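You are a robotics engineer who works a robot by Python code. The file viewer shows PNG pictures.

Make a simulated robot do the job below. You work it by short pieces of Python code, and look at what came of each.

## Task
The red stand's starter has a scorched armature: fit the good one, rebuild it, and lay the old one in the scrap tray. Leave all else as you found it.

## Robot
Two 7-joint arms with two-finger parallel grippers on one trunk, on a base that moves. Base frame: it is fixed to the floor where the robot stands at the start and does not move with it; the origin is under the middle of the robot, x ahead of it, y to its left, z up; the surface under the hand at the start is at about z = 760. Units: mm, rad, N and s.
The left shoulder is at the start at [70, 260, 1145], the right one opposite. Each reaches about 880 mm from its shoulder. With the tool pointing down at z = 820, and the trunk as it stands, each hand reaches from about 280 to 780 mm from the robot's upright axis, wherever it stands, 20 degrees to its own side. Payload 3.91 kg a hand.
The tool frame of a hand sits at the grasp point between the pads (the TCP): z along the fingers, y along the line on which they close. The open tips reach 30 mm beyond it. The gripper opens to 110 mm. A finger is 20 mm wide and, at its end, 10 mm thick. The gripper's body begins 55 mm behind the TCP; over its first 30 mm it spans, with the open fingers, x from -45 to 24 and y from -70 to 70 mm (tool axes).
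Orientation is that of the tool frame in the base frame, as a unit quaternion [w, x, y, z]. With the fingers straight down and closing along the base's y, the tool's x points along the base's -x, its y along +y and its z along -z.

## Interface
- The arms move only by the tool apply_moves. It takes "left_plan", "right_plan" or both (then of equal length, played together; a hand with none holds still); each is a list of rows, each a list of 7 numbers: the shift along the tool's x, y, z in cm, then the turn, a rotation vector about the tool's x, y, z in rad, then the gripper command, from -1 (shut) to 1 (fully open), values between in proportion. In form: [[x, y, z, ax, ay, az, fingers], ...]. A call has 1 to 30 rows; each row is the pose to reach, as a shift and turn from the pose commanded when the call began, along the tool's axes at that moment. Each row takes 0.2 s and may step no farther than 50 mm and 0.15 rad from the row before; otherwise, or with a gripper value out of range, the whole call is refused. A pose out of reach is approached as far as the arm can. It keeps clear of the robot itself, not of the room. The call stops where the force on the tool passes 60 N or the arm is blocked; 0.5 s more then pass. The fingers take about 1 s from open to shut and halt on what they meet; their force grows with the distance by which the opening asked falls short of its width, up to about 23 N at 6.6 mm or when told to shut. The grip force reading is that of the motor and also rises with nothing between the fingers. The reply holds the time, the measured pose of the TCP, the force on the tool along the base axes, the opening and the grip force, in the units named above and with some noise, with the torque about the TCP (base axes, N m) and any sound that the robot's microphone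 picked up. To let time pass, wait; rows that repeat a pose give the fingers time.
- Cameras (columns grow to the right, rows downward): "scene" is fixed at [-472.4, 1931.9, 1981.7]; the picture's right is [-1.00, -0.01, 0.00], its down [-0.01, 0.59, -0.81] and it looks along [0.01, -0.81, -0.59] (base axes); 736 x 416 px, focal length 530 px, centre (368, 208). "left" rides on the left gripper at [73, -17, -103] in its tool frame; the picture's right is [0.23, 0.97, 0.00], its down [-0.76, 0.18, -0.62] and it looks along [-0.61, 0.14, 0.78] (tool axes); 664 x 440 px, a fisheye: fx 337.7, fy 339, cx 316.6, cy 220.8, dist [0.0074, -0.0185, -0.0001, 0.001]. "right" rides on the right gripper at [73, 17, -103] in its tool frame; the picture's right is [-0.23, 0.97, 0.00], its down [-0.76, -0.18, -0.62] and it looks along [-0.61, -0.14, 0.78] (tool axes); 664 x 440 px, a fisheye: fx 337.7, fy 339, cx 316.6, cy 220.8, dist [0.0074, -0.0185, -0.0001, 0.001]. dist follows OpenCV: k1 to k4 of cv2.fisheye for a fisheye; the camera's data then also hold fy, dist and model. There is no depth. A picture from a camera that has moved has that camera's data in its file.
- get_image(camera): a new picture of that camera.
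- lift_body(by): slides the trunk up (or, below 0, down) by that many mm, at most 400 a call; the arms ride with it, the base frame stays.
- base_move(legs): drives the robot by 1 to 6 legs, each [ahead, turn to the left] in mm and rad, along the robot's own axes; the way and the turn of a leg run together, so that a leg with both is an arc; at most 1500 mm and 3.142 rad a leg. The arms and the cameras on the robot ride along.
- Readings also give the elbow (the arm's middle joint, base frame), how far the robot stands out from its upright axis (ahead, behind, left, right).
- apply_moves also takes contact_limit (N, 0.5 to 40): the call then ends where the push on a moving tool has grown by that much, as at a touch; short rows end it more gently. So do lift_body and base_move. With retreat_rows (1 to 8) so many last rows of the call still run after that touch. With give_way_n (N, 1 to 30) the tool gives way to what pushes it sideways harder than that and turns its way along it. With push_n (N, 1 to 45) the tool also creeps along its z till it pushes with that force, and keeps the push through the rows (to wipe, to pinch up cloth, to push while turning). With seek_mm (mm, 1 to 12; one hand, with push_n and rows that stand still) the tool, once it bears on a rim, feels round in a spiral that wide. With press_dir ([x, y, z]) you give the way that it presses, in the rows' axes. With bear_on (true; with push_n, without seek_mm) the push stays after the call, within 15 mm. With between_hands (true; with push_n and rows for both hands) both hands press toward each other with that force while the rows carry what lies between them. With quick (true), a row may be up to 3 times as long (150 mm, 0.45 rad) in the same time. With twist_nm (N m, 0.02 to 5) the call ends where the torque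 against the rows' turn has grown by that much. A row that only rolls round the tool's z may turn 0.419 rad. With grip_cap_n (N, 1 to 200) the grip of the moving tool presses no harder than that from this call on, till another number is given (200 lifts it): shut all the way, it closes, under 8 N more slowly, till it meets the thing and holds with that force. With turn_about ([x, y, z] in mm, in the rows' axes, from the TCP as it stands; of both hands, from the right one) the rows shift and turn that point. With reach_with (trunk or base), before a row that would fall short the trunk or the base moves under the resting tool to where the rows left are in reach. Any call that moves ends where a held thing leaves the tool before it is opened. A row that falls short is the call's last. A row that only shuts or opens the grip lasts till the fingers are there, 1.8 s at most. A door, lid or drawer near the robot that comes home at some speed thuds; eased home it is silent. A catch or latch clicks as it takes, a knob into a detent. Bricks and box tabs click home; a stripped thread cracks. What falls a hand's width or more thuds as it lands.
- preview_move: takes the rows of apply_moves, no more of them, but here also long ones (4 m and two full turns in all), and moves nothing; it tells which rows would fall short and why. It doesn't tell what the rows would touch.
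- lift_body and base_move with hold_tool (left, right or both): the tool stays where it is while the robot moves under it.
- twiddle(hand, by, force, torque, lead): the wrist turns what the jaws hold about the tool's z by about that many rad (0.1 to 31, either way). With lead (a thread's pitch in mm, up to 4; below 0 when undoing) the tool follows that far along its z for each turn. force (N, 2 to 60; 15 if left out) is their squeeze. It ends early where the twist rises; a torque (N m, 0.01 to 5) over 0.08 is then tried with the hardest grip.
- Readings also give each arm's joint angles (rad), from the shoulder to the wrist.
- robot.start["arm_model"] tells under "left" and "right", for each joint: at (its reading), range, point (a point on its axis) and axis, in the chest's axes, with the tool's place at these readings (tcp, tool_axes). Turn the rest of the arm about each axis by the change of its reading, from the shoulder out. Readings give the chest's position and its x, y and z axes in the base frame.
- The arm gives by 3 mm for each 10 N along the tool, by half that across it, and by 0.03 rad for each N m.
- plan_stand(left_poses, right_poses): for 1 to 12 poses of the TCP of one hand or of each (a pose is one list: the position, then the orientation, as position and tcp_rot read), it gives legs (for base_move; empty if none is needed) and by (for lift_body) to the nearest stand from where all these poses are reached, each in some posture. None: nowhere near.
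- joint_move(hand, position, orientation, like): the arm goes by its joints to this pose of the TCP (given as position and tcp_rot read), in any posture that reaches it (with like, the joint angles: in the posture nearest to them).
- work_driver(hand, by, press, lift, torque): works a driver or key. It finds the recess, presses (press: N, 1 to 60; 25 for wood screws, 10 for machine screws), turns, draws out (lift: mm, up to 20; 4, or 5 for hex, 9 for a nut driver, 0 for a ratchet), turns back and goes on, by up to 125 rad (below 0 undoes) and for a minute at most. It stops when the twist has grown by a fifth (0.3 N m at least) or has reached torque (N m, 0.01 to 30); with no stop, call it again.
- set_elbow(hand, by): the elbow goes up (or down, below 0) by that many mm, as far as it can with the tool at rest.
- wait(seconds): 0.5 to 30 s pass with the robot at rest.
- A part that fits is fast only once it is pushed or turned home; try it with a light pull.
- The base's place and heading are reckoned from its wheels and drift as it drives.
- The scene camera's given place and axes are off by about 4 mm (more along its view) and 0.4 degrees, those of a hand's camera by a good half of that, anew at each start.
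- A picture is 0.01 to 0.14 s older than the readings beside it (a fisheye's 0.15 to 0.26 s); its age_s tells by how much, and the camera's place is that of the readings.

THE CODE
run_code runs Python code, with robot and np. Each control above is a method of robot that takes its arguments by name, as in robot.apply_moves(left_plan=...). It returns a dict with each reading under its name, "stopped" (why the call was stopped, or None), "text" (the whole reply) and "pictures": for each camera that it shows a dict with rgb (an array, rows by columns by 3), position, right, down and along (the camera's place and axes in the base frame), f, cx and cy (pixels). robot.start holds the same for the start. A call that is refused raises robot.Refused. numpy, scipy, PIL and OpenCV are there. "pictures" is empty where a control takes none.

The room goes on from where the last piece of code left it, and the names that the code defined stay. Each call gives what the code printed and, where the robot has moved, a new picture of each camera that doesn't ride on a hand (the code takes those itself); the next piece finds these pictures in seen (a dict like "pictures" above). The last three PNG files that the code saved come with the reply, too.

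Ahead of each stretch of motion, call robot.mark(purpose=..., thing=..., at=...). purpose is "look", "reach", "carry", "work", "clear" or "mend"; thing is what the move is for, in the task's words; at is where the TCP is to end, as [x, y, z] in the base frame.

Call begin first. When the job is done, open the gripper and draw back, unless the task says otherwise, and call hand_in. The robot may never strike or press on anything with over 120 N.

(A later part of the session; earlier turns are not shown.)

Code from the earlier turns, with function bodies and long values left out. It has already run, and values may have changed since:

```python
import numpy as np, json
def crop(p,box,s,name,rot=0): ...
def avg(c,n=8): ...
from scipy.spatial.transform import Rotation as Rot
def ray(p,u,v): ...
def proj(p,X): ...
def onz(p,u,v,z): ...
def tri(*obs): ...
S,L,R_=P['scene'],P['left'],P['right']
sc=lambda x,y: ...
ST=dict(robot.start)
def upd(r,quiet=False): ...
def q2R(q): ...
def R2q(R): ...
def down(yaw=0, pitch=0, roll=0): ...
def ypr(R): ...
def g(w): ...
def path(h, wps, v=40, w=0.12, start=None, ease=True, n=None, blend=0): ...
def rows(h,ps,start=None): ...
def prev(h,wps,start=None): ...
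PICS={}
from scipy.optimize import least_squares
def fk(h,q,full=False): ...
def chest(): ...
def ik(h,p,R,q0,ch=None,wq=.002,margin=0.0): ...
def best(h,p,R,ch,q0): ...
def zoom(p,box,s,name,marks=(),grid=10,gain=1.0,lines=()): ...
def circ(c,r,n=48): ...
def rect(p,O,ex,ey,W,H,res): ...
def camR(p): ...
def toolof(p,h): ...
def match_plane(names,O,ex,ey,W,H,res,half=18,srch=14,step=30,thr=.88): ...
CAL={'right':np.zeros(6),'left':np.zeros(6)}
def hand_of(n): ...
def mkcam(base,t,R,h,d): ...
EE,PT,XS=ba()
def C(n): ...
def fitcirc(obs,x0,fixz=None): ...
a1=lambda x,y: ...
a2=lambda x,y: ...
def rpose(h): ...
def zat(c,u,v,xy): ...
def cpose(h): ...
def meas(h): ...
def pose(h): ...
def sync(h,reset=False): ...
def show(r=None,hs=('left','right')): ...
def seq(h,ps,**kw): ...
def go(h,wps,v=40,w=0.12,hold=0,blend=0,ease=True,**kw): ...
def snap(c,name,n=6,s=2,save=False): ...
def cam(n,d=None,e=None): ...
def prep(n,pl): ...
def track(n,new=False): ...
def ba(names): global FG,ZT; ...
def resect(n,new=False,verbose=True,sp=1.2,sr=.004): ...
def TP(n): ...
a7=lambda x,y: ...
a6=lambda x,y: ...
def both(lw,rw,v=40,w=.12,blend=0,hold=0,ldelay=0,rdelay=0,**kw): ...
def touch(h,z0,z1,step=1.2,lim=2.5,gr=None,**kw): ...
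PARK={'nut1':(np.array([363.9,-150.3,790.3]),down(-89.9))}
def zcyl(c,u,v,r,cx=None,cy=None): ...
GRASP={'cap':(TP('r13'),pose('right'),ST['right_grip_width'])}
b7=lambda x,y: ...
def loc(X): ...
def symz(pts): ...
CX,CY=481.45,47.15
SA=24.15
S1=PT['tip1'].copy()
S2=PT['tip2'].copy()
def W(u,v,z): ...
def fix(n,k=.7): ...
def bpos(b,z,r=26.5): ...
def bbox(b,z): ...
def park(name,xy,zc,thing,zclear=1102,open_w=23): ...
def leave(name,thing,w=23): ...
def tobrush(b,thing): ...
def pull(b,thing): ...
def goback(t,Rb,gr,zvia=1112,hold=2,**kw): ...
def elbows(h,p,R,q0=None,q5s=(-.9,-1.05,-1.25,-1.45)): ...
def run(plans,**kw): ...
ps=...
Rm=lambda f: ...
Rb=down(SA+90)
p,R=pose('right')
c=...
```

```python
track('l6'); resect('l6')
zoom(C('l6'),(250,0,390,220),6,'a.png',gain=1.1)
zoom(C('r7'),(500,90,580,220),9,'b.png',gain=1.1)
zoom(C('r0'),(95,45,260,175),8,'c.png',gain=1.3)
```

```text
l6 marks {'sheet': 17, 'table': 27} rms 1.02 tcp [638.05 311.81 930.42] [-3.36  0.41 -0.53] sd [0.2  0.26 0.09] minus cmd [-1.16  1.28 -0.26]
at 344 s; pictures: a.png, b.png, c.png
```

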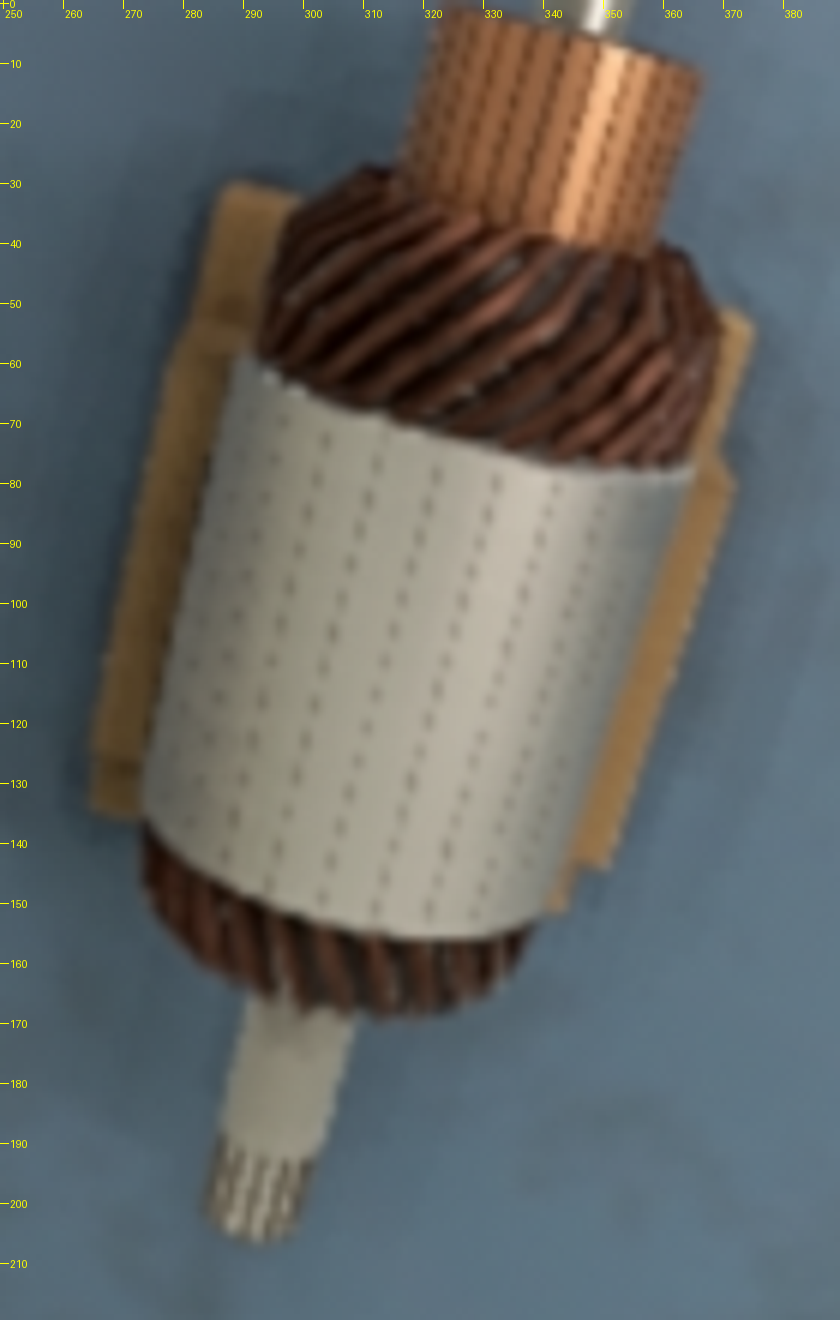

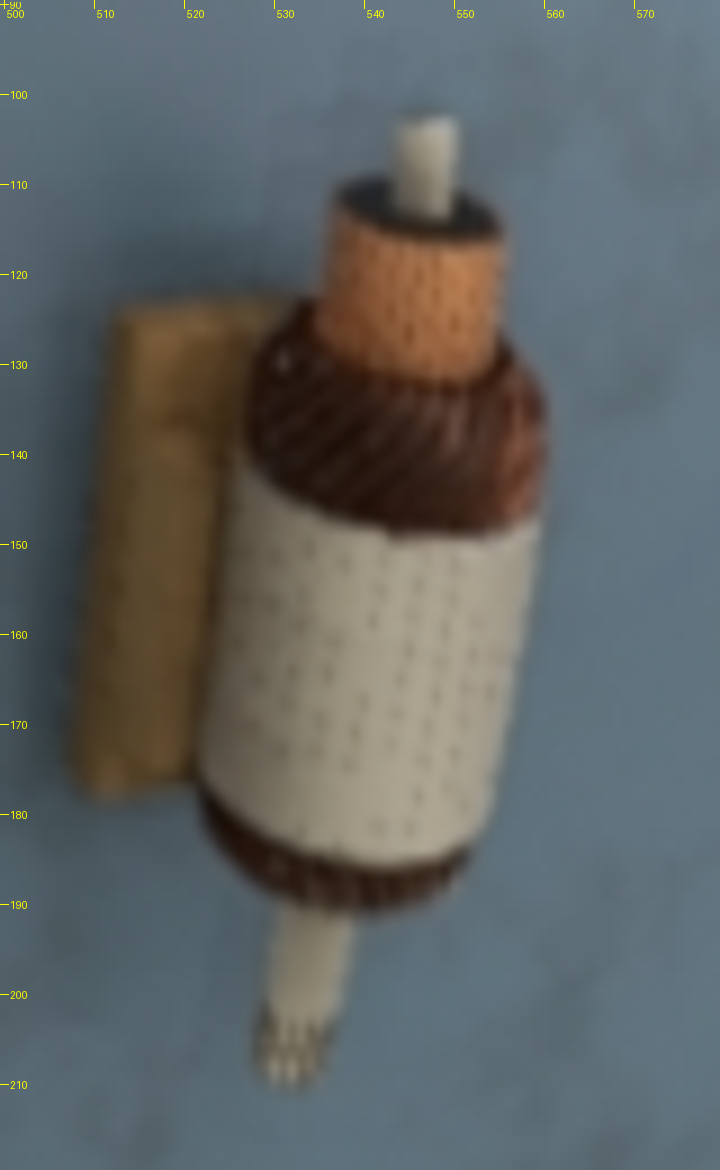

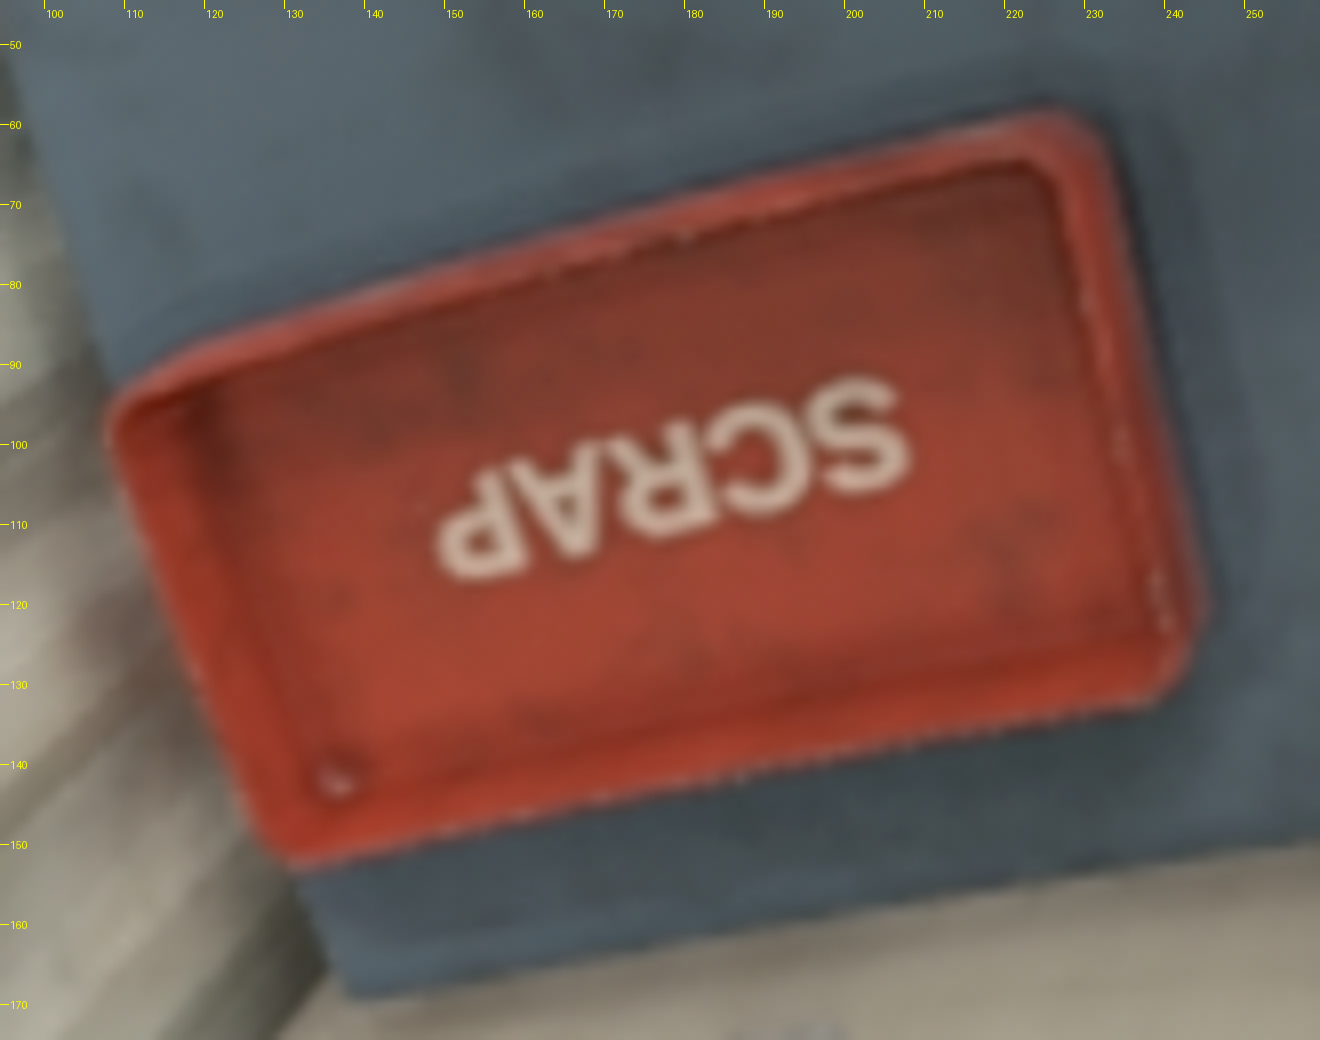

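```python
c6=C('l6'); c7=C('r7'); c0=C('l0'); cr0=C('r0')
def linedist(c,u,v,P0,d):
    o,r=ray(c,u,v); n=np.cross(r,d); n/=np.linalg.norm(n); dist=(P0-o)@n
    A=np.array([d,-r,n]).T; s=np.linalg.solve(A,o-P0)[0]; return dist,s
lz=lambda x,y:(225+x/8-.5,50+y/8-.5)
core=[(c6,288.3,62),(c6,281,98),(c6,273,134),(c6,365,79),(c6,353,115),(c6,341,148),(c7,526.3,142),(c7,521.6,175),(c7,559.6,148),(c7,554.3,179),(c0,*lz(255,440)),(c0,*lz(192,700)),(c0,*lz(556,505)),(c0,*lz(483,760))]
comm=[(c6,322,3),(c6,315.3,27),(c6,366.5,13),(c6,358,40),(c7,536.3,113),(c7,534.6,125),(c7,556,117),(c7,554.7,128)]
shaft=[(c6,290.3,167),(c6,286,186),(c6,308.5,170),(c6,303.5,189),(c7,530,192),(c7,528.8,200),(c7,539,193),(c7,537.3,201)]
def axis(x): d=np.array([1,x[2],x[3]]); return np.array([640,x[0],x[1]]),d/np.linalg.norm(d)
def f(x):
    P0,d=axis(x); return [abs(linedist(*o,P0,d)[0])-x[4+k] for k,L_ in enumerate((core,comm,shaft)) for o in L_]
s=least_squares(f,[311,799,-.06,0,27,15,7]); print(s.x.round(3).tolist(),np.std(s.fun)); GA0,GAd=axis(s.x); print('yaw',np.degrees(np.arctan2(GAd[1],GAd[0])))
def oncyl(c,u,v,r):
    o,d=ray(c,u,v); m=o-GA0; mp=m-GAd*(m@GAd); dp=d-GAd*(d@GAd); a=dp@dp; b=mp@dp; t=(-b-np.sqrt(max(b*b-a*(mp@mp-r*r),0)))/a; return (m+t*d)@GAd
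print('core ends',oncyl(c6,328,73.5,s.x[4]),oncyl(c6,308,154,s.x[4]),'comm',oncyl(c6,345,5,15),oncyl(c6,337,37.5,15),'gear',oncyl(c6,294,191,7),oncyl(c6,290.5,206.5,6.5),oncyl(c7,531,210.5,6.5),'shaft end',(PT['commtip']-GA0)@GAd,oncyl(c7,547,116,15),oncyl(c7,545,131.5,15))
print('text',tri((cr0,149.3,112),(C('r1'),104,201.5)))
for z in (788,): print([onz(cr0,u,v,z).round() .tolist() for u,v in[(108,97),(118,92),(170,76),(222,64.5),(226.5,68),(241,125),(238,133),(185,142),(132,153.5),(127,150)]])
for z in (762,): print([onz(cr0,u,v,z).round() .tolist() for u,v in[(123,100),(134,137),(145,140),(225,123),(179,103)]])
```

```text
[309.532, 799.083, -0.081, -0.0, 26.526, 14.905, 7.361] 0.3945827450290147
yaw -4.627657716856666
core ends -29.572958869747907 28.414721474821626 comm -73.43030904867872 -51.6210520426863 gear 73.8456968277751 90.11687729283231 90.74906640345421 shaft end -87.69576862119219 -74.70947319172312 -51.54975596895744
text (array([ 633.8, -508.3,  773.2]), [1.2, 1.2])
[[574.0, -567.0, 788.0], [574.0, -543.0, 788.0], [585.0, -437.0, 788.0], [596.0, -348.0, 788.0], [604.0, -343.0, 788.0], [702.0, -352.0, 788.0], [714.0, -362.0, 788.0], [703.0, -459.0, 788.0], [691.0, -574.0, 788.0], [681.0, -581.0, 788.0]]
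[[595.0, -558.0, 762.0], [669.0, -571.0, 762.0], [683.0, -551.0, 762.0], [699.0, -387.0, 762.0], [639.0, -453.0, 762.0]]
at 344 s; pictures: none, as the robot has not moved
```

```python
TC=np.array([643,-462,762.]); TY=84.8; Tt=np.array([np.cos(np.radians(TY)),np.sin(np.radians(TY)),0]); Z=np.array([0,0,1.])
def adir(th): th=np.radians(th); return np.sin(th)*Tt+np.cos(th)*Z
Rt0=down(TY,-18); print(Rt0.apply((0,0,-1)),adir(18))
tip0=TC-88*Tt+Z*7.3*np.sin(np.radians(18)); P18=tip0+178*adir(18); print(P18)
WP=[((CX,CY,1215),down(SA+90)),((492,-60,1218),down(108)),((540,-250,1200),down(98)),((600,-400,1100),down(90,-8)),(P18+[-6,12,80],down(TY,-16)),(P18+[0,0,14],Rt0)]
for p,R in WP+[(TC+68*Tt+Z*26.5+22*adir(6),down(TY,-6)),(TC-88*Tt+156*adir(55)+22*adir(12)+Z*6,down(TY,-12))]:
    print(np.round(p),[(e[1].round().tolist(),e[2].round().tolist()) for e in elbows('right',np.array(p,float),R,q5s=(-1.0,-1.4))],best('right',p,R,chest(),np.array(ST['right_joint angles']))[0])
prev('right',WP+[(TC+68*Tt+Z*26.5+22*adir(6),down(TY,-6))])
```

```text
[0.03 0.31 0.95] [0.03 0.31 0.95]
[ 640.01 -494.86  933.54]
[ 481.   47. 1215.] [([332.0, -168.0, 1512.0], [423.0, 40.0, 1455.0]), ([367.0, -174.0, 1474.0], [431.0, 50.0, 1464.0])] 0.2
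[ 492  -60 1218] [([332.0, -261.0, 1527.0], [436.0, -62.0, 1462.0]), ([373.0, -278.0, 1481.0], [445.0, -55.0, 1469.0])] 0.4
[ 540 -250 1200] [([318.0, -372.0, 1517.0], [491.0, -230.0, 1447.0]), ([347.0, -404.0, 1468.0], [501.0, -228.0, 1453.0])] 0.2
[ 600 -400 1100] [([365.0, -403.0, 1444.0], [567.0, -336.0, 1347.0]), ([374.0, -439.0, 1395.0], [582.0, -340.0, 1356.0])] 0.1
[ 634. -483. 1014.] [([408.0, -399.0, 1358.0], [616.0, -382.0, 1252.0]), ([407.0, -426.0, 1312.0], [634.0, -394.0, 1264.0])] 0.1
[ 640. -495.  948.] [([422.0, -397.0, 1299.0], [627.0, -388.0, 1186.0]), ([418.0, -417.0, 1250.0], [646.0, -409.0, 1201.0])] 0.2
[ 649. -392.  810.] [([431.0, -359.0, 1177.0], [637.0, -339.0, 1068.0]), ([415.0, -370.0, 1130.0], [639.0, -406.0, 1071.0])] 0.4
[ 647. -418.  879.] [([434.0, -375.0, 1247.0], [633.0, -340.0, 1130.0]), ([426.0, -385.0, 1193.0], [654.0, -370.0, 1142.0])] 0.3
every row is in reach
at 344 s; pictures: scene
```

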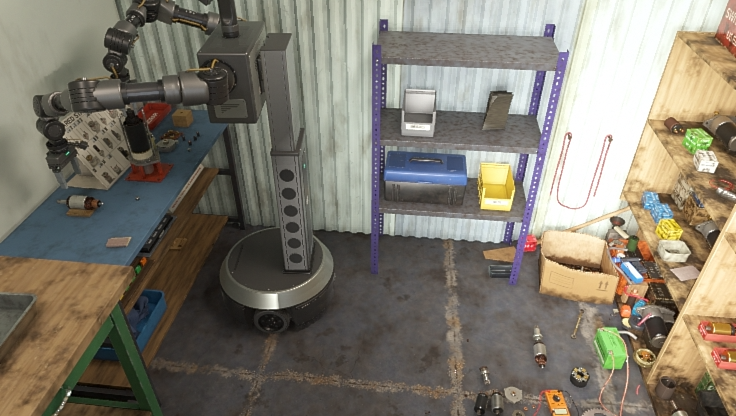

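```python
fix('ruO',.6)
go('right',[(W(0,-.3,1216),down(SA+90))],v=26)
print(ST['right_ft_force'])
robot.mark(purpose='carry',thing='scorched armature, to the scrap tray',at=list(P18))
go('right',WP[1:],v=36,blend=.8,hold=2); print(ST['right_elbow'])
snap('right','rT1'); c=resect('rT1'); t,R=TP('rT1')
rim=[TC+Z*26+a*115*Tt+b*60*np.cross(Tt,Z) for a in(1,-1) for b in(1,-1)]
zoom(c,(130,0,520,300),4,'a.png',gain=1.3,marks=rim+[t+R.apply((0,0,z)) for z in(0,178)]+[tip0])
```

```text
t 345.7 stopped: None
r cmd [ 481.5    46.97 1215.68] [114.1    0.01  -0.03] meas [ 481.27   47.25 1214.71] [113.96   0.02  -0.13] F [-0.3, -0.4, -10.2] T [-0.02, 0.01, 0.02] w 29.4 gf 23.1 q [2.307, -0.148, -1.909, 1.424, -1.223, 0.784, 1.169]
  | right joints allow a turn about the tool's z of: [1.92, -3.142]
  | stops so far: 1
[-0.3, -0.4, -10.2]
t 351.2 stopped: None
r cmd [ 640.43 -494.42  947.15] [ 84.82 -17.92  -0.06] meas [ 641.69 -493.09  945.99] [ 84.87 -17.66  -0.23] F [0.21, 0.03, -9.58] T [0.17, -0.02, 0.01] w 29.4 gf 23.3 q [1.702, 0.457, -2.389, 0.841, -1.203, 0.309, 0.511]
  | right joints allow a turn about the tool's z of: [2.793, -3.491]
  | stops so far: 1
[419.4, -406.4, 1276.7]
rT1 marks {'sheet': 0, 'table': 6} rms 1.09 tcp [ 641.19 -494.05  945.29] [ 84.82 -17.81  -0.2 ] sd [0.58 0.73 1.12] minus cmd [ 0.76  0.37 -1.87]
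at 351 s; pictures: scene, a.png
```

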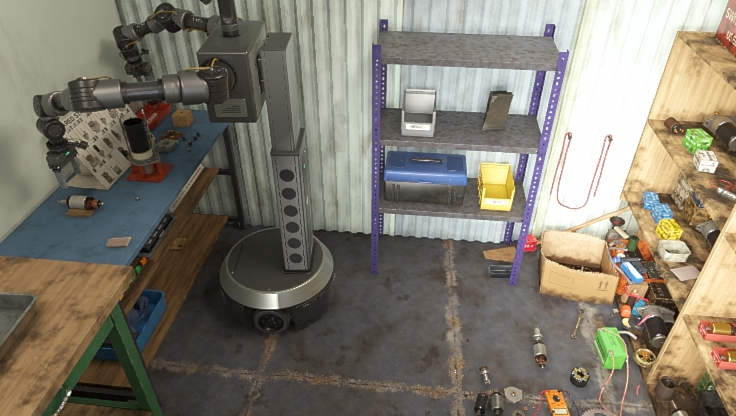

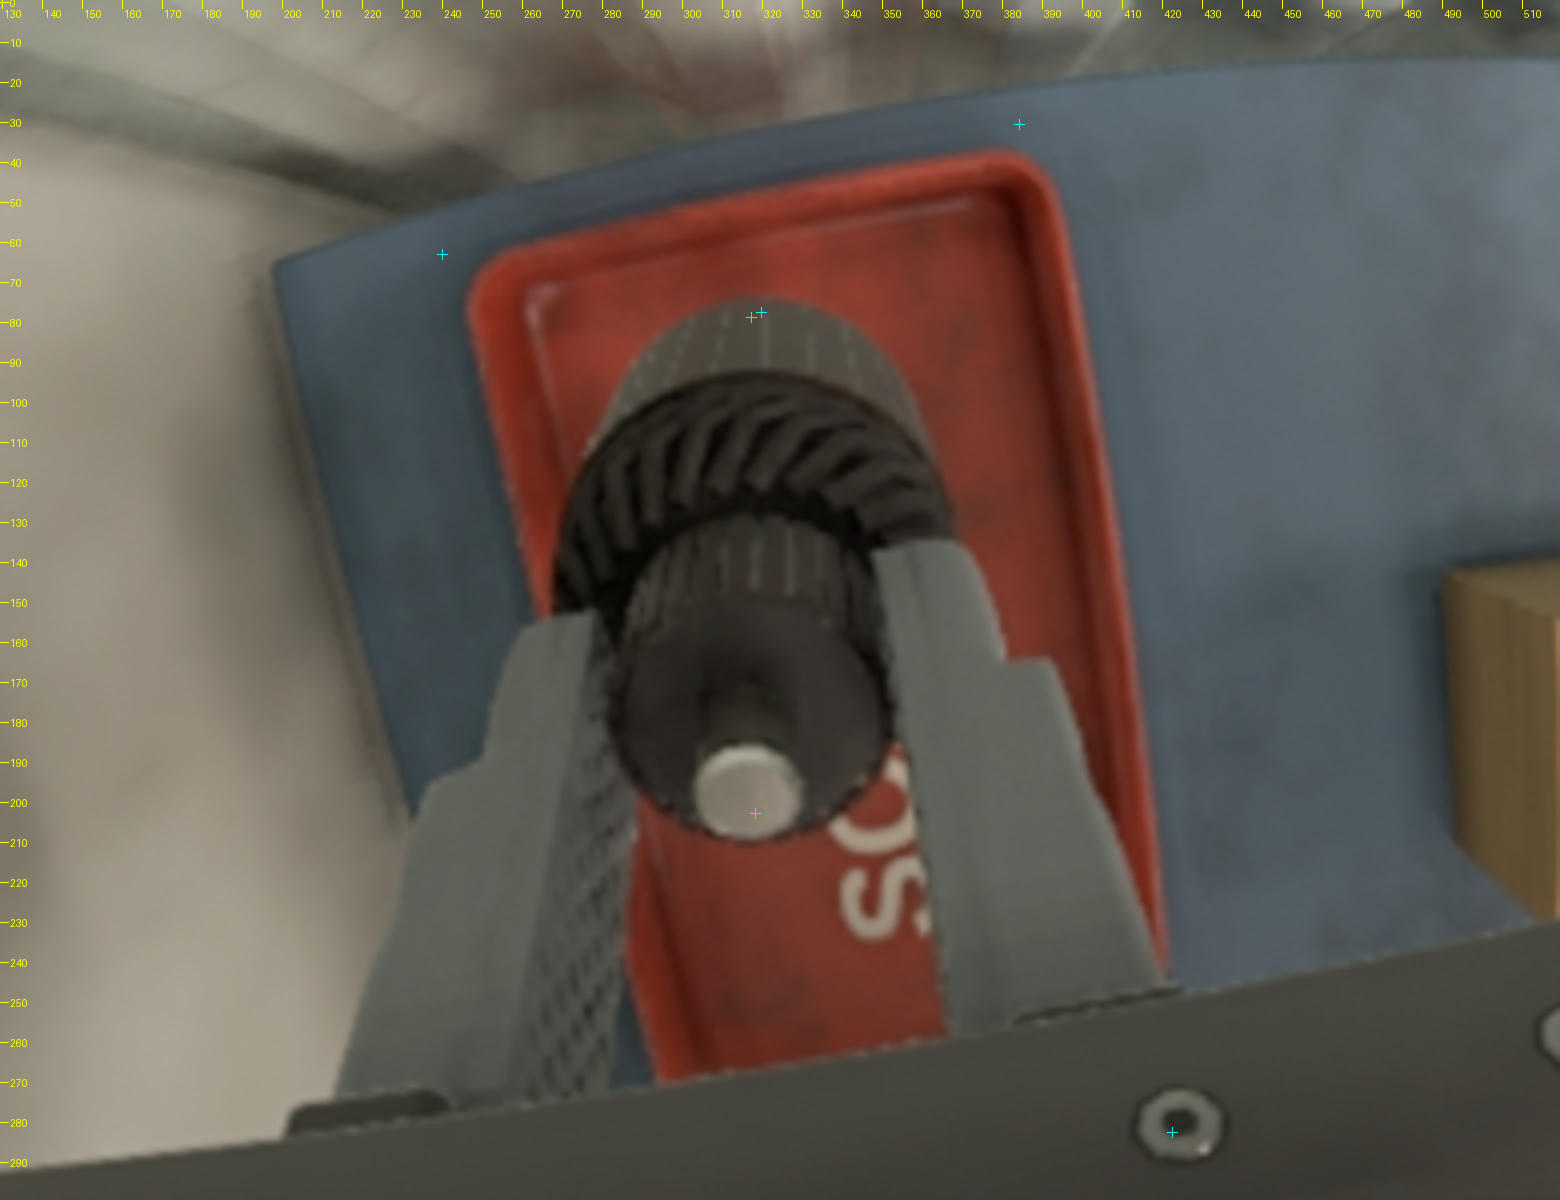

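```python
Tn=np.cross(Tt,Z); tl=lambda X:np.array([(X-TC)@Tt,(X-TC)@Tn,X[2]]).round(1)
for z in(785,790,795,800):
    print(z,'end',tl(onz(c,320,47,z)),tl(onz(cr0,116.5,123,z)),tl(onz(C('r7'),69,262,z)),'sides',tl(onz(c,257,128,z)),tl(onz(c,408,130,z)),tl(onz(cr0,185,142,z)),tl(onz(cr0,170,76,z)),'near end',tl(onz(cr0,233,95,z)))
ct=mkcam(R_,np.zeros(3),Rot.identity(),'right',CAL['right'])
def ony(c,u,v,y=0):
    o,d=ray(c,u,v); return o+d*(y-o[1])/d[1]
for a in (0,5,7,9):
    d=np.array([-np.sin(np.radians(a)),0,np.cos(np.radians(a))]); e=np.array([d[2],0,-d[0]]); pv=np.array([0,0,22.])
    print(a,proj(ct,pv-22*d),proj(ct,pv+94*d+26.5*(e*.974+np.array([0,.227,0]))),proj(ct,pv+36*d+26.5*(e*.974+np.array([0,.227,0]))))
```

```text
785 end [-111.7   -6.6  785. ] [-115.9   -6.6  785. ] [-123.     2.3  785. ] sides [-57.7  59.9 785. ] [-30.6 -63.8 785. ] [  6.8  60.5 785. ] [ 18.1 -59.6 785. ] near end [113.7  -3.7 785. ]
790 end [-110.9   -6.8  790. ] [-112.1   -7.9  790. ] [-115.4   -1.8  790. ] sides [-57.9  58.6 790. ] [-31.3 -63.  790. ] [  9.3  58.5 790. ] [ 20.5 -60.3 790. ] near end [115.2  -5.1 790. ]
795 end [-110.2   -6.9  795. ] [-108.4   -9.2  795. ] [-107.8   -5.8  795. ] sides [-58.1  57.2 795. ] [-32.  -62.1 795. ] [ 11.8  56.6 795. ] [ 23.  -61.1 795. ] near end [116.7  -6.4 795. ]
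800 end [-109.4   -7.1  800. ] [-104.7  -10.5  800. ] [-100.1   -9.8  800. ] sides [-58.3  55.9 800. ] [-32.7 -61.2 800. ] [ 14.4  54.6 800. ] [ 25.4 -61.9 800. ] near end [118.2  -7.7 800. ]
0 [318.28 202.77] [317.63  64.14] [317.91  89.02]
5 [317.12 198.56] [320.49  75.28] [319.38  93.83]
7 [316.66 196.8 ] [321.62  79.77] [319.97  95.84]
9 [316.19 194.99] [322.74  84.28] [320.57  97.91]
at 351 s; pictures: none, as the robot has not moved
```

```python
fix('rT1',.6); p,R=pose('right')
ps=[(p-11*Tt*min(1,k/3)-Z*dz,R,-1) for k,dz in zip(range(1,20),[1.5,3,4.5,6,7.3,8.6,10,11.4,12.8,14.2,15.6,17])]
r=seq('right',ps,contact_limit=3,adapt=False)
snap('right','rT2'); c=C('rT2'); t,R=TP('rT2'); print(tl(t+R.apply((0,0,22))))
zoom(c,(200,20,440,260),4,'a.png',gain=1.3,marks=[t+R.apply((0,0,z)) for z in(0,178)])
```

```text
t 353.4 stopped: stopped in row 8 (right hand): the force on the tool changed by as much as was asked; the commanded pose now lies on the row's line, as far along as the tool got
r cmd [ 641.3  -504.28  938.47] [ 84.84 -17.63  -0.25] meas [ 641.3  -504.28  938.47] [ 84.84 -17.63  -0.25] F [0.6, 0.4, -8.9] T [0.17, -0.03, 0.01] w 29.4 gf 23.2 q [1.667, 0.476, -2.321, 0.787, -1.234, 0.265, 0.445]
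  | right joints allow a turn about the tool's z of: [2.793, -3.491]
  | stops so far: 1
  | stopped in row 8 (right hand): the force on the tool changed by as much as was asked; the commanded pose now lies on the row's line, as far along as the tool got
[-48.9   2.2 917.5]
at 353 s; pictures: scene, a.png
```

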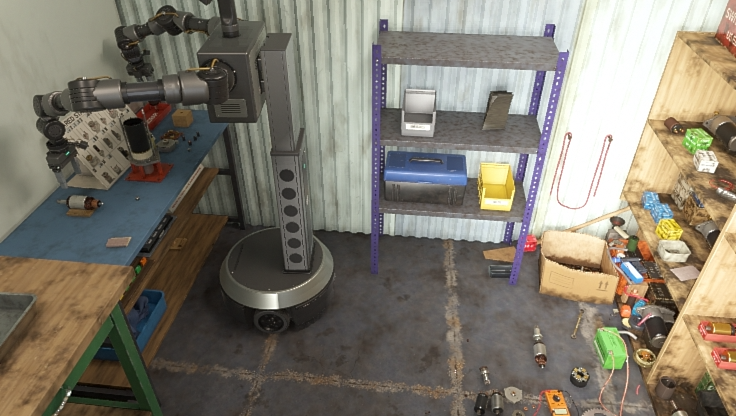

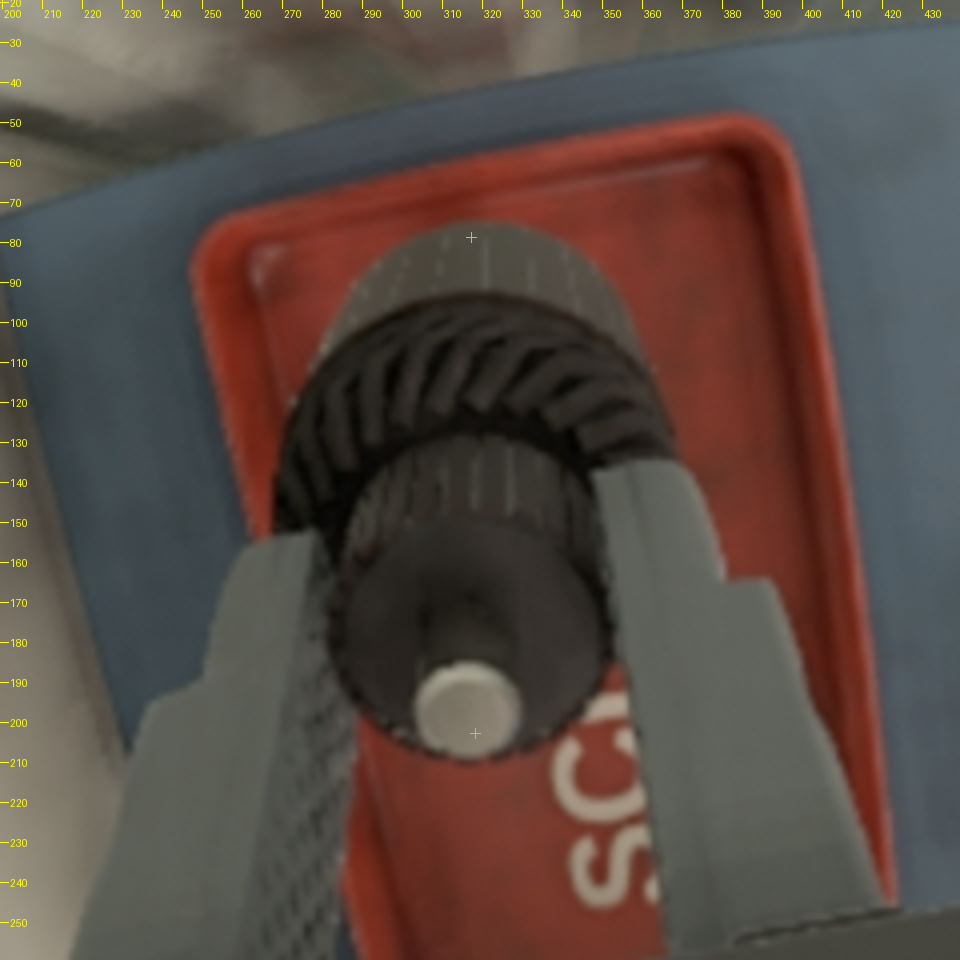

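```python
robot.mark(purpose='carry',thing='scorched armature, laid over in the scrap tray',at=list(TC+72*Tt+Z*50))
p,R=pose('right'); pv0=p+R.apply((0,0,22)); th0=12.8
def off(th,L_,r): a=np.radians(th); return (L_*np.sin(a)-r*np.cos(a))*Tt+(L_*np.cos(a)+r*np.sin(a))*Z
K=pv0-off(th0,156,7.2); E_=K+off(72.7,156,7.2)-off(72.7,94.2,26.5); print(tl(K),tl(E_))
def arcpose(th):
    pv=(K+off(th,156,7.2) if th<72.7 else E_+off(th,94.2,26.5))-Z*1.0-Tn*3*min(1,(th-th0)/60); Rr=down(TY,-(17.7-11.7*(th-th0)/(90-th0)))
    return pv-Rr.apply((0,0,22)),Rr,-1
r=seq('right',[arcpose(th) for th in(14.5,18,23,29,35,41,47,53,59,64,68,70,70)],adapt=False)
snap('right','rT3'); c=C('rT3'); t,R=TP('rT3'); print(tl(t+R.apply((0,0,22))))
zoom(c,(160,0,480,280),4,'a.png',gain=1.3,marks=[t+R.apply((0,0,22)),K])
```

```text
[-76.5   2.2 763.8] [-11.7   2.2 763.7]
t 356.2 stopped: None
r cmd [ 648.83 -391.11  844.63] [84.8  -9.03  0.  ] meas [ 648.7  -392.34  845.33] [85.09 -9.87 -0.16] F [0.5, -0.4, -1.2] T [-0.19, -0.07, 0.12] w 29.4 gf 23.0 q [1.477, 0.346, -2.19, 0.724, -1.138, 0.262, 0.572]
  | right joints allow a turn about the tool's z of: [2.967, -3.84]
  | stops so far: 1
[ 66.9  -0.6 823.3]
at 356 s; pictures: scene, a.png
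```

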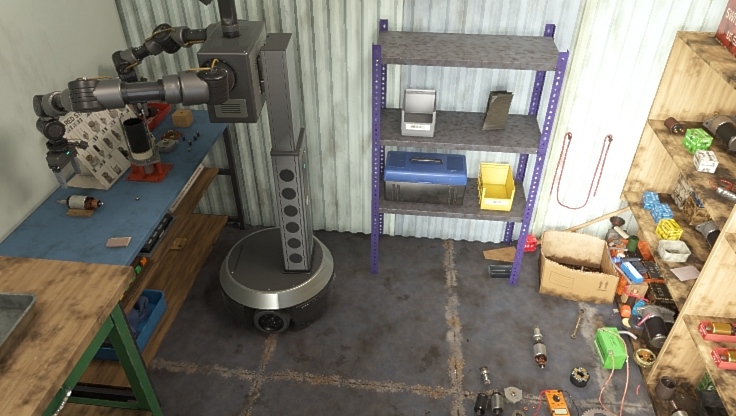

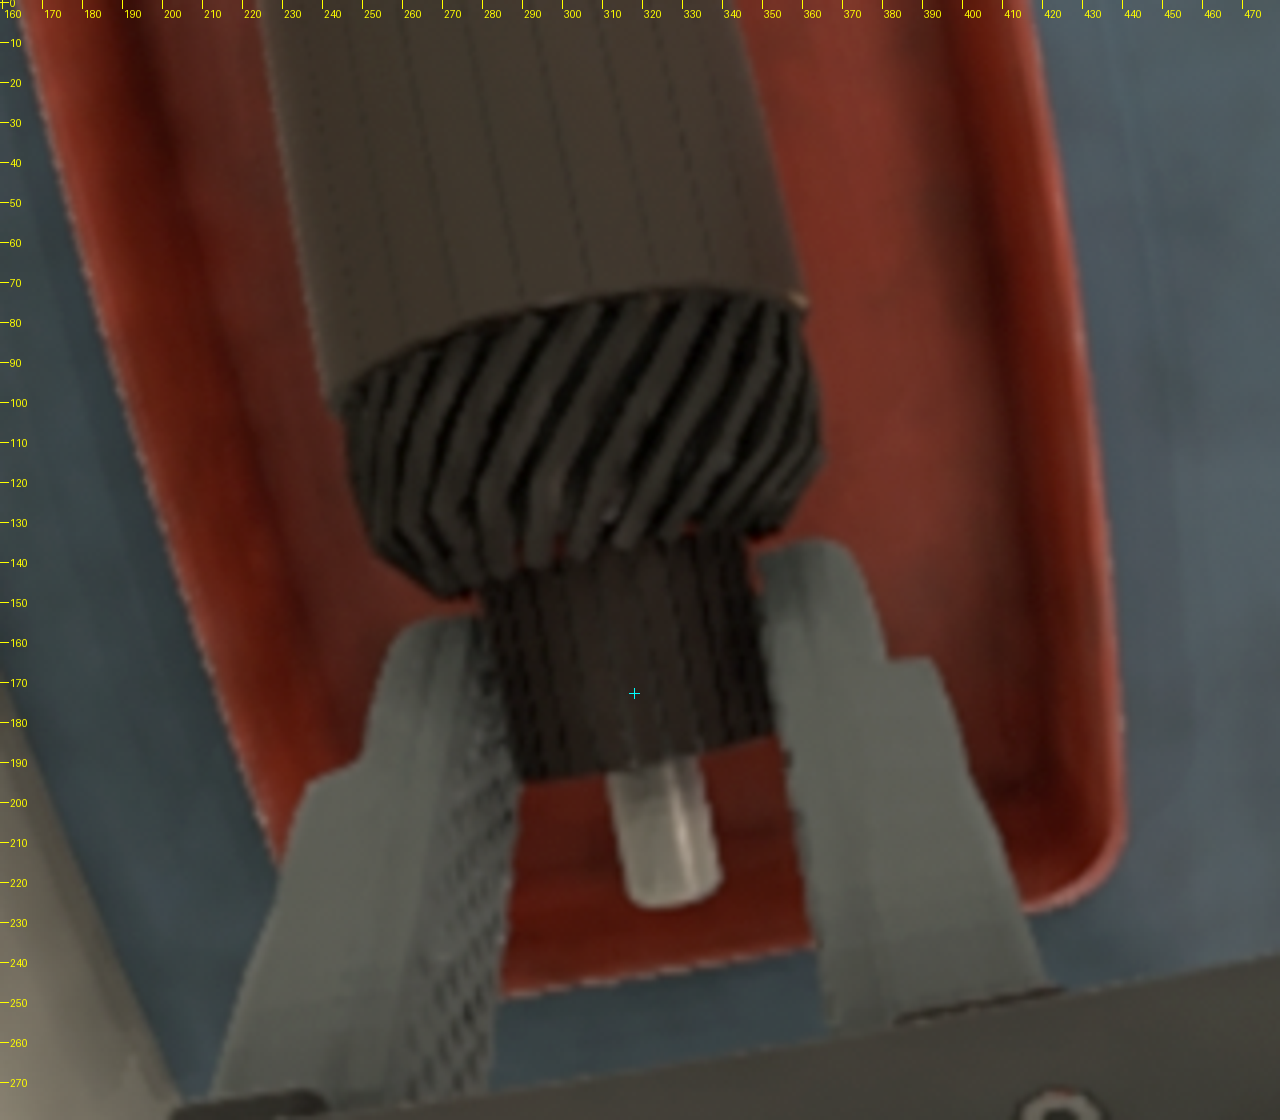

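```python
r=seq('right',[arcpose(th) for th in(72,74,76,78,80,82,84,85.5,87,88,88.8,89.4)],adapt=False,contact_limit=9)
p,R=pose('right'); print(tl(p+R.apply((0,0,22))))
robot.mark(purpose='clear',thing='scorched armature',at=list(p+[0,0,60]))
if tl(p+R.apply((0,0,22)))[2]<800:
    seq('right',[(p,R,g(44)),(p,R,g(48)),(p+[0,0,6],R,g(50)),(p+[0,0,25],R,g(50)),(p+[-3,-5,60],R,g(50)),(p+[-8,-10,90],R,g(50))],adapt=False)
snap('right','rT4'); crop(PICS['rT4'],(0,0,664,440),2,'a.png')
```

```text
t 359.5 stopped: stopped in row 12 (right hand): the force on the tool changed by as much as was asked; the commanded pose now lies on the row's line, as far along as the tool got
r cmd [ 649.12 -378.46  816.07] [84.77 -7.19 -0.08] meas [ 649.12 -378.46  816.07] [84.77 -7.19 -0.08] F [-0.9, -1.5, -1.0] T [0.01, -0.01, -0.01] w 29.4 gf 23.1 q [1.412, 0.314, -2.18, 0.644, -1.086, 0.298, 0.56]
  | right joints allow a turn about the tool's z of: [3.142, -3.84]
  | stops so far: 1
  | stopped in row 12 (right hand): the force on the tool changed by as much as was asked; the commanded pose now lies on the row's line, as far along as the tool got
[ 81.   -1.5 794.2]
t 362.4 stopped: None
r cmd [ 641.12 -388.46  906.07] [84.77 -7.19 -0.08] meas [ 641.55 -392.81  903.95] [84.82 -6.16 -0.14] F [-0.3, 0.0, -0.2] T [-0.01, 0.02, 0.0] w 50.4 gf 0.1 q [1.592, 0.461, -2.087, 0.913, -1.229, 0.227, 0.586]
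  | right joints allow a turn about the tool's z of: [2.618, -3.84]
  | stops so far: 1
at 362 s; pictures: scene, a.png
```

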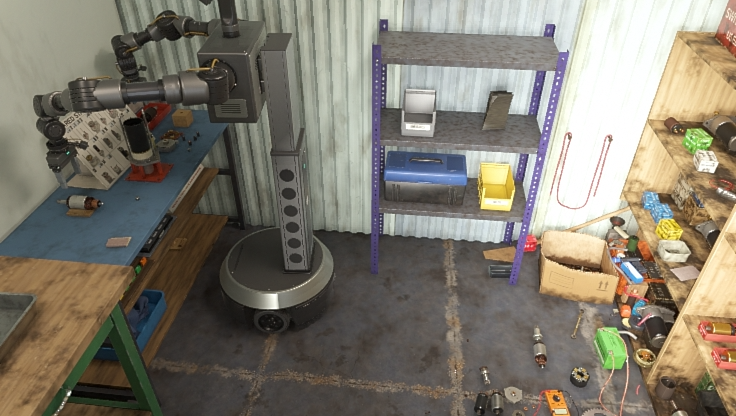

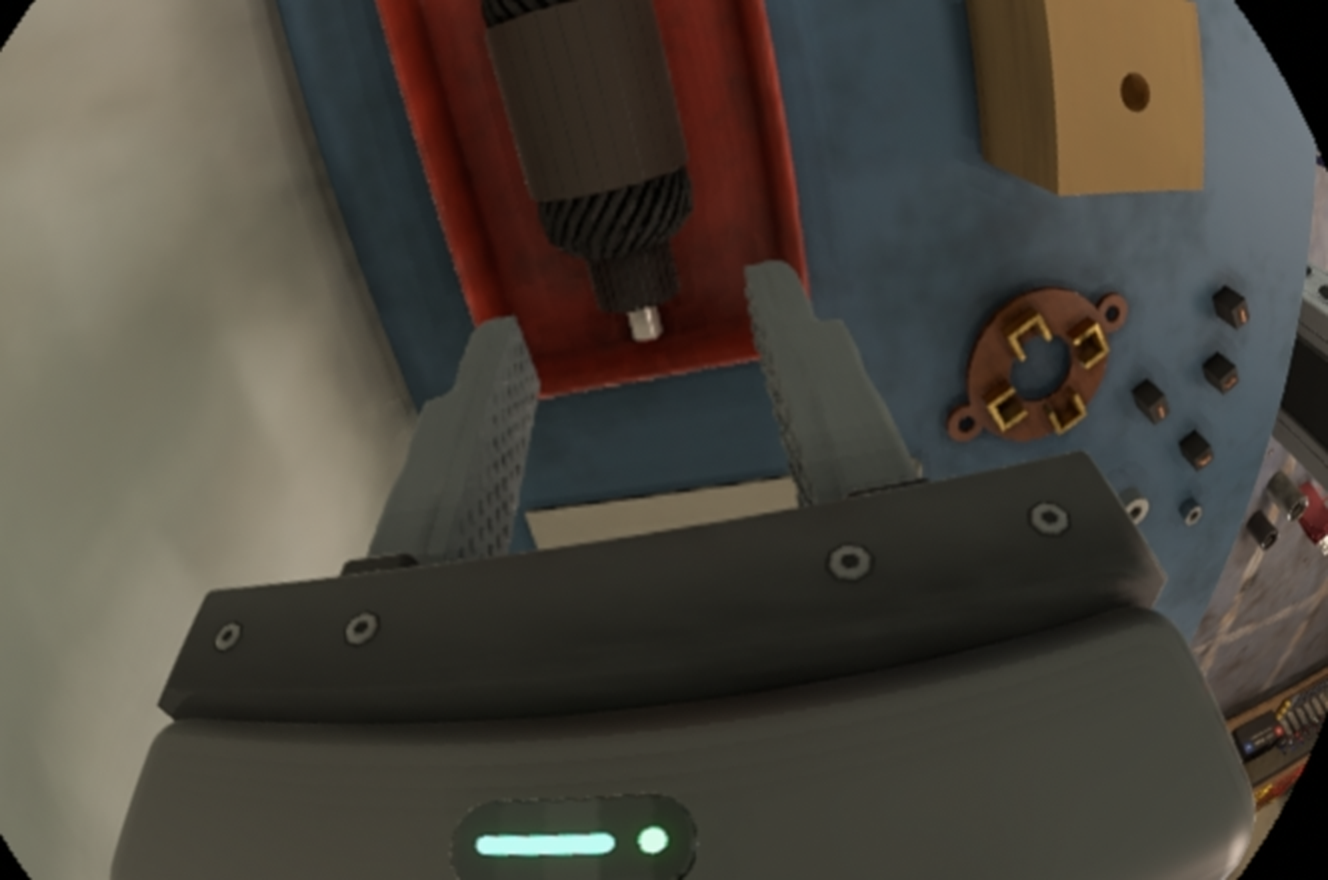

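```python
sync('right',True)
GY=-4.63; Gp=GA0-5*GAd; 
def follow(h,wps,q0,n=8,margin=.08):
    q=np.array(q0); out=[]; 
    for (pa,Ra),(pb,Rb_) in zip(wps,wps[1:]):
        for f_ in np.linspace(0,1,n+1)[1:]:
            p=np.array(pa)+(np.array(pb)-np.array(pa))*f_; R=Ra*Rot.from_rotvec(f_*(Ra.inv()*Rb_).as_rotvec()); q,ep,er=ik(h,p,R,q,margin=margin,wq=.02)
            out.append((ep,er))
        print(np.round(pb),q,'err',np.max(out[-n:],0).round(2),'elbow',(fk(h,q,True)[2][3]+chest()).round())
    return q
ql=np.array(ST['left_joint angles'])
for hd in(-66,-90,-45):
    Rh=down(hd+180,-90); Ph=np.array([CX,CY,1128])-Rh.apply((0,0,20)); print('heading',hd)
    Rg=down(GY); mid=lambda f:Rg*Rot.from_rotvec(f*(Rg.inv()*Rh).as_rotvec())
    wps=[pose('left'),(Gp+[0,0,20],Rg),(Gp+[-10,0,110],Rg),((560,290,1050),mid(.45)),((500,190,1140),mid(.9)),(Ph,Rh)]
    follow('left',wps,ql); prev('left',wps[1:])
```

```text
heading -66
[635. 310. 819.] [ 1.47  0.35 -2.17  0.93 -0.99  0.28  2.18] err [0. 0.] elbow [ 430.  367. 1197.]
[625. 310. 909.] [ 1.66  0.45 -2.12  1.18 -1.12  0.26  2.26] err [0. 0.] elbow [ 422.  401. 1264.]
[ 560  290 1050] [ 1.63  0.8  -1.66  1.3  -1.27  0.82  2.85] err [0.01 0.  ] elbow [ 354.  511. 1263.]
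[ 500  190 1140] [ 1.31  0.67 -1.3   1.   -1.39  1.41  2.92] err [82.96  0.61] elbow [ 376.  473. 1177.]
[ 473.   65. 1128.] [ 0.2  -0.32  0.38  1.86 -1.39 -0.04  2.92] err [92.9   0.72] elbow [171. 151. 900.]
left hand would fall short: row 4, 5 (row 4: joint 5, 7 at its end (1 is at the shoulder); short by 118.0 mm and 0.855 rad; another posture of the arm reaches the last pose; with reach_with the robot looks for a place from which the rows are in reach)
heading -90
[635. 310. 819.] [ 1.47  0.35 -2.17  0.93 -0.99  0.28  2.18] err [0. 0.] elbow [ 430.  367. 1197.]
[625. 310. 909.] [ 1.66  0.45 -2.12  1.18 -1.12  0.26  2.26] err [0. 0.] elbow [ 422.  401. 1264.]
[ 560  290 1050] [ 1.77  0.58 -2.05  1.07 -1.39  1.09  2.54] err [0. 0.] elbow [ 397.  445. 1303.]
[ 500  190 1140] [ 1.64  0.56 -1.92  1.03 -1.39  1.74  2.92] err [50.29  0.37] elbow [ 406.  436. 1261.]
[ 481.   67. 1128.] [ 1.46  0.24 -1.82  0.78 -1.39  1.86  2.92] err [79.9   0.57] elbow [ 441.  322. 1202.]
left hand would fall short: row 4, 5 (row 4: joint 5, 7 at its end (1 is at the shoulder); short by 84.0 mm and 0.541 rad; another posture of the arm reaches the last pose; with reach_with the robot looks for a place from which the rows are in reach)
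heading -45
[635. 310. 819.] [ 1.47  0.35 -2.17  0.93 -0.99  0.28  2.18] err [0. 0.] elbow [ 430.  367. 1197.]
[625. 310. 909.] [ 1.66  0.45 -2.12  1.18 -1.12  0.26  2.26] err [0. 0.] elbow [ 422.  401. 1264.]
[ 560  290 1050] [ 1.31  0.89 -1.09  1.41 -1.39  0.54  2.92] err [2.58 0.02] elbow [ 325.  535. 1195.]
[ 500  190 1140] [ 0.27 -0.32  0.67  2.06 -1.39 -0.22  2.92] err [82.82  0.66] elbow [191. 159. 905.]
[ 467.   61. 1128.] [ 0.75  0.35 -1.5   2.43  1.25 -0.9   2.92] err [81.63  0.65] elbow [321. 362. 984.]
left hand would fall short: row 4, 5 (row 4: joint 5, 7 at its end (1 is at the shoulder); short by 139.0 mm and 1.117 rad; another posture of the arm reaches the last pose; with reach_with the robot looks for a place from which the rows are in reach)
at 362 s; pictures: scene
```

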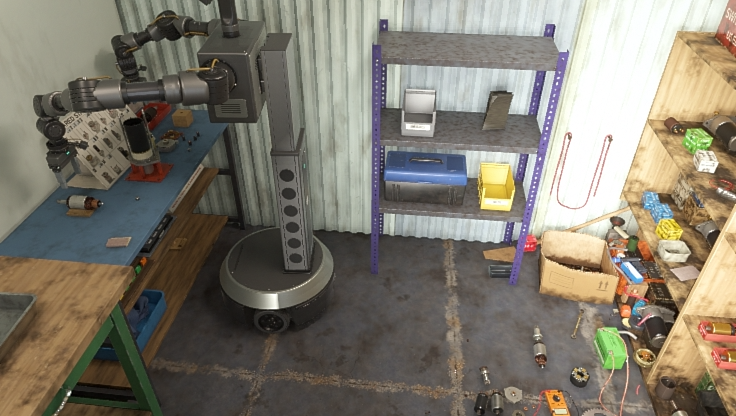

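```python
for hd in(-66,-90,-40):
    Rh=down(hd,90); Ph=np.array([CX,CY,1128])-Rh.apply((0,0,20)); print('heading',hd)
    Rg=down(GY-180); mid=lambda f:Rg*Rot.from_rotvec(f*(Rg.inv()*Rh).as_rotvec())
    wps=[pose('left'),((637,310,900),down(GY-90)),(Gp+[0,0,60],Rg),(Gp+[0,0,20],Rg),(Gp+[-10,0,110],Rg),((560,290,1050),mid(.45)),((500,190,1140),mid(.9)),(Ph,Rh)]
    follow('left',wps,ql); prev('left',wps[1:])
```

```text
heading -66
[637 310 900] [ 1.75  0.34 -2.49  1.18 -0.8   0.45  0.86] err [0. 0.] elbow [ 432.  368. 1291.]
[635. 310. 859.] [ 1.66  0.32 -2.49  1.12 -0.77  0.43 -0.71] err [0. 0.] elbow [ 435.  363. 1259.]
[635. 310. 819.] [ 1.57  0.3  -2.49  1.03 -0.73  0.42 -0.73] err [0. 0.] elbow [ 437.  354. 1225.]
[625. 310. 909.] [ 1.78  0.37 -2.46  1.26 -0.83  0.41 -0.69] err [0. 0.] elbow [ 426.  380. 1301.]
[ 560  290 1050] [ 1.8   0.81 -2.01  1.39 -0.93  0.94 -0.1 ] err [0. 0.] elbow [ 348.  514. 1300.]
[ 500  190 1140] [ 1.24  1.17 -1.42  2.08 -0.12  0.38  1.18] err [0.01 0.  ] elbow [ 238.  596. 1197.]
[ 473.   65. 1128.] [ 1.08  0.89 -1.43  2.28  0.07 -0.2   1.17] err [0. 0.] elbow [ 303.  536. 1131.]
left hand would fall short: row 2, 3, 4, 5 (row 2: joint 5, 7 at its end (1 is at the shoulder); short by 17.0 mm and 2.025 rad; another posture of the arm reaches the last pose; with reach_with the robot looks for a place from which the rows are in reach)
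heading -90
[637 310 900] [ 1.75  0.34 -2.49  1.18 -0.8   0.45  0.86] err [0. 0.] elbow [ 432.  368. 1291.]
[635. 310. 859.] [ 1.66  0.32 -2.49  1.12 -0.77  0.43 -0.71] err [0. 0.] elbow [ 435.  363. 1259.]
[635. 310. 819.] [ 1.57  0.3  -2.49  1.03 -0.73  0.42 -0.73] err [0. 0.] elbow [ 437.  354. 1225.]
[625. 310. 909.] [ 1.78  0.37 -2.46  1.26 -0.83  0.41 -0.69] err [0. 0.] elbow [ 426.  380. 1301.]
[ 560  290 1050] [ 1.86  0.6  -2.22  1.19 -1.09  1.16 -0.38] err [0. 0.] elbow [ 389.  452. 1324.]
[ 500  190 1140] [ 1.14  0.99 -1.1   1.8  -0.59  0.85  0.99] err [0.01 0.  ] elbow [ 285.  562. 1167.]
[ 481.   67. 1128.] [ 0.97  0.8  -1.06  1.99 -0.39  0.42  1.19] err [0. 0.] elbow [ 312.  512. 1102.]
left hand would fall short: row 2, 3, 4, 5 (row 2: joint 5, 7 at its end (1 is at the shoulder); short by 17.0 mm and 2.025 rad; another posture of the arm reaches the last pose; with reach_with the robot looks for a place from which the rows are in reach)
heading -40
[637 310 900] [ 1.75  0.34 -2.49  1.18 -0.8   0.45  0.86] err [0. 0.] elbow [ 432.  368. 1291.]
[635. 310. 859.] [ 1.66  0.32 -2.49  1.12 -0.77  0.43 -0.71] err [0. 0.] elbow [ 435.  363. 1259.]
[635. 310. 819.] [ 1.57  0.3  -2.49  1.03 -0.73  0.42 -0.73] err [0. 0.] elbow [ 437.  354. 1225.]
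[625. 310. 909.] [ 1.78  0.37 -2.46  1.26 -0.83  0.41 -0.69] err [0. 0.] elbow [ 426.  380. 1301.]
[ 560  290 1050] [ 1.74  0.98 -1.92  1.6  -0.7   0.7   0.14] err [0. 0.] elbow [ 303.  558. 1280.]
[ 500  190 1140] [ 1.31  1.2  -1.67  2.34  0.18 -0.24  1.1 ] err [0. 0.] elbow [ 228.  602. 1205.]
[ 466.   60. 1128.] [ 0.47  0.54 -0.83  2.43  0.01 -0.8   0.69] err [10.99  0.03] elbow [242. 434. 960.]
left hand would fall short: row 2, 3, 4, 5 (row 2: joint 5, 7 at its end (1 is at the shoulder); short by 17.0 mm and 2.025 rad; another posture of the arm reaches the last pose; with reach_with the robot looks for a place from which the rows are in reach)
at 362 s; pictures: scene
```

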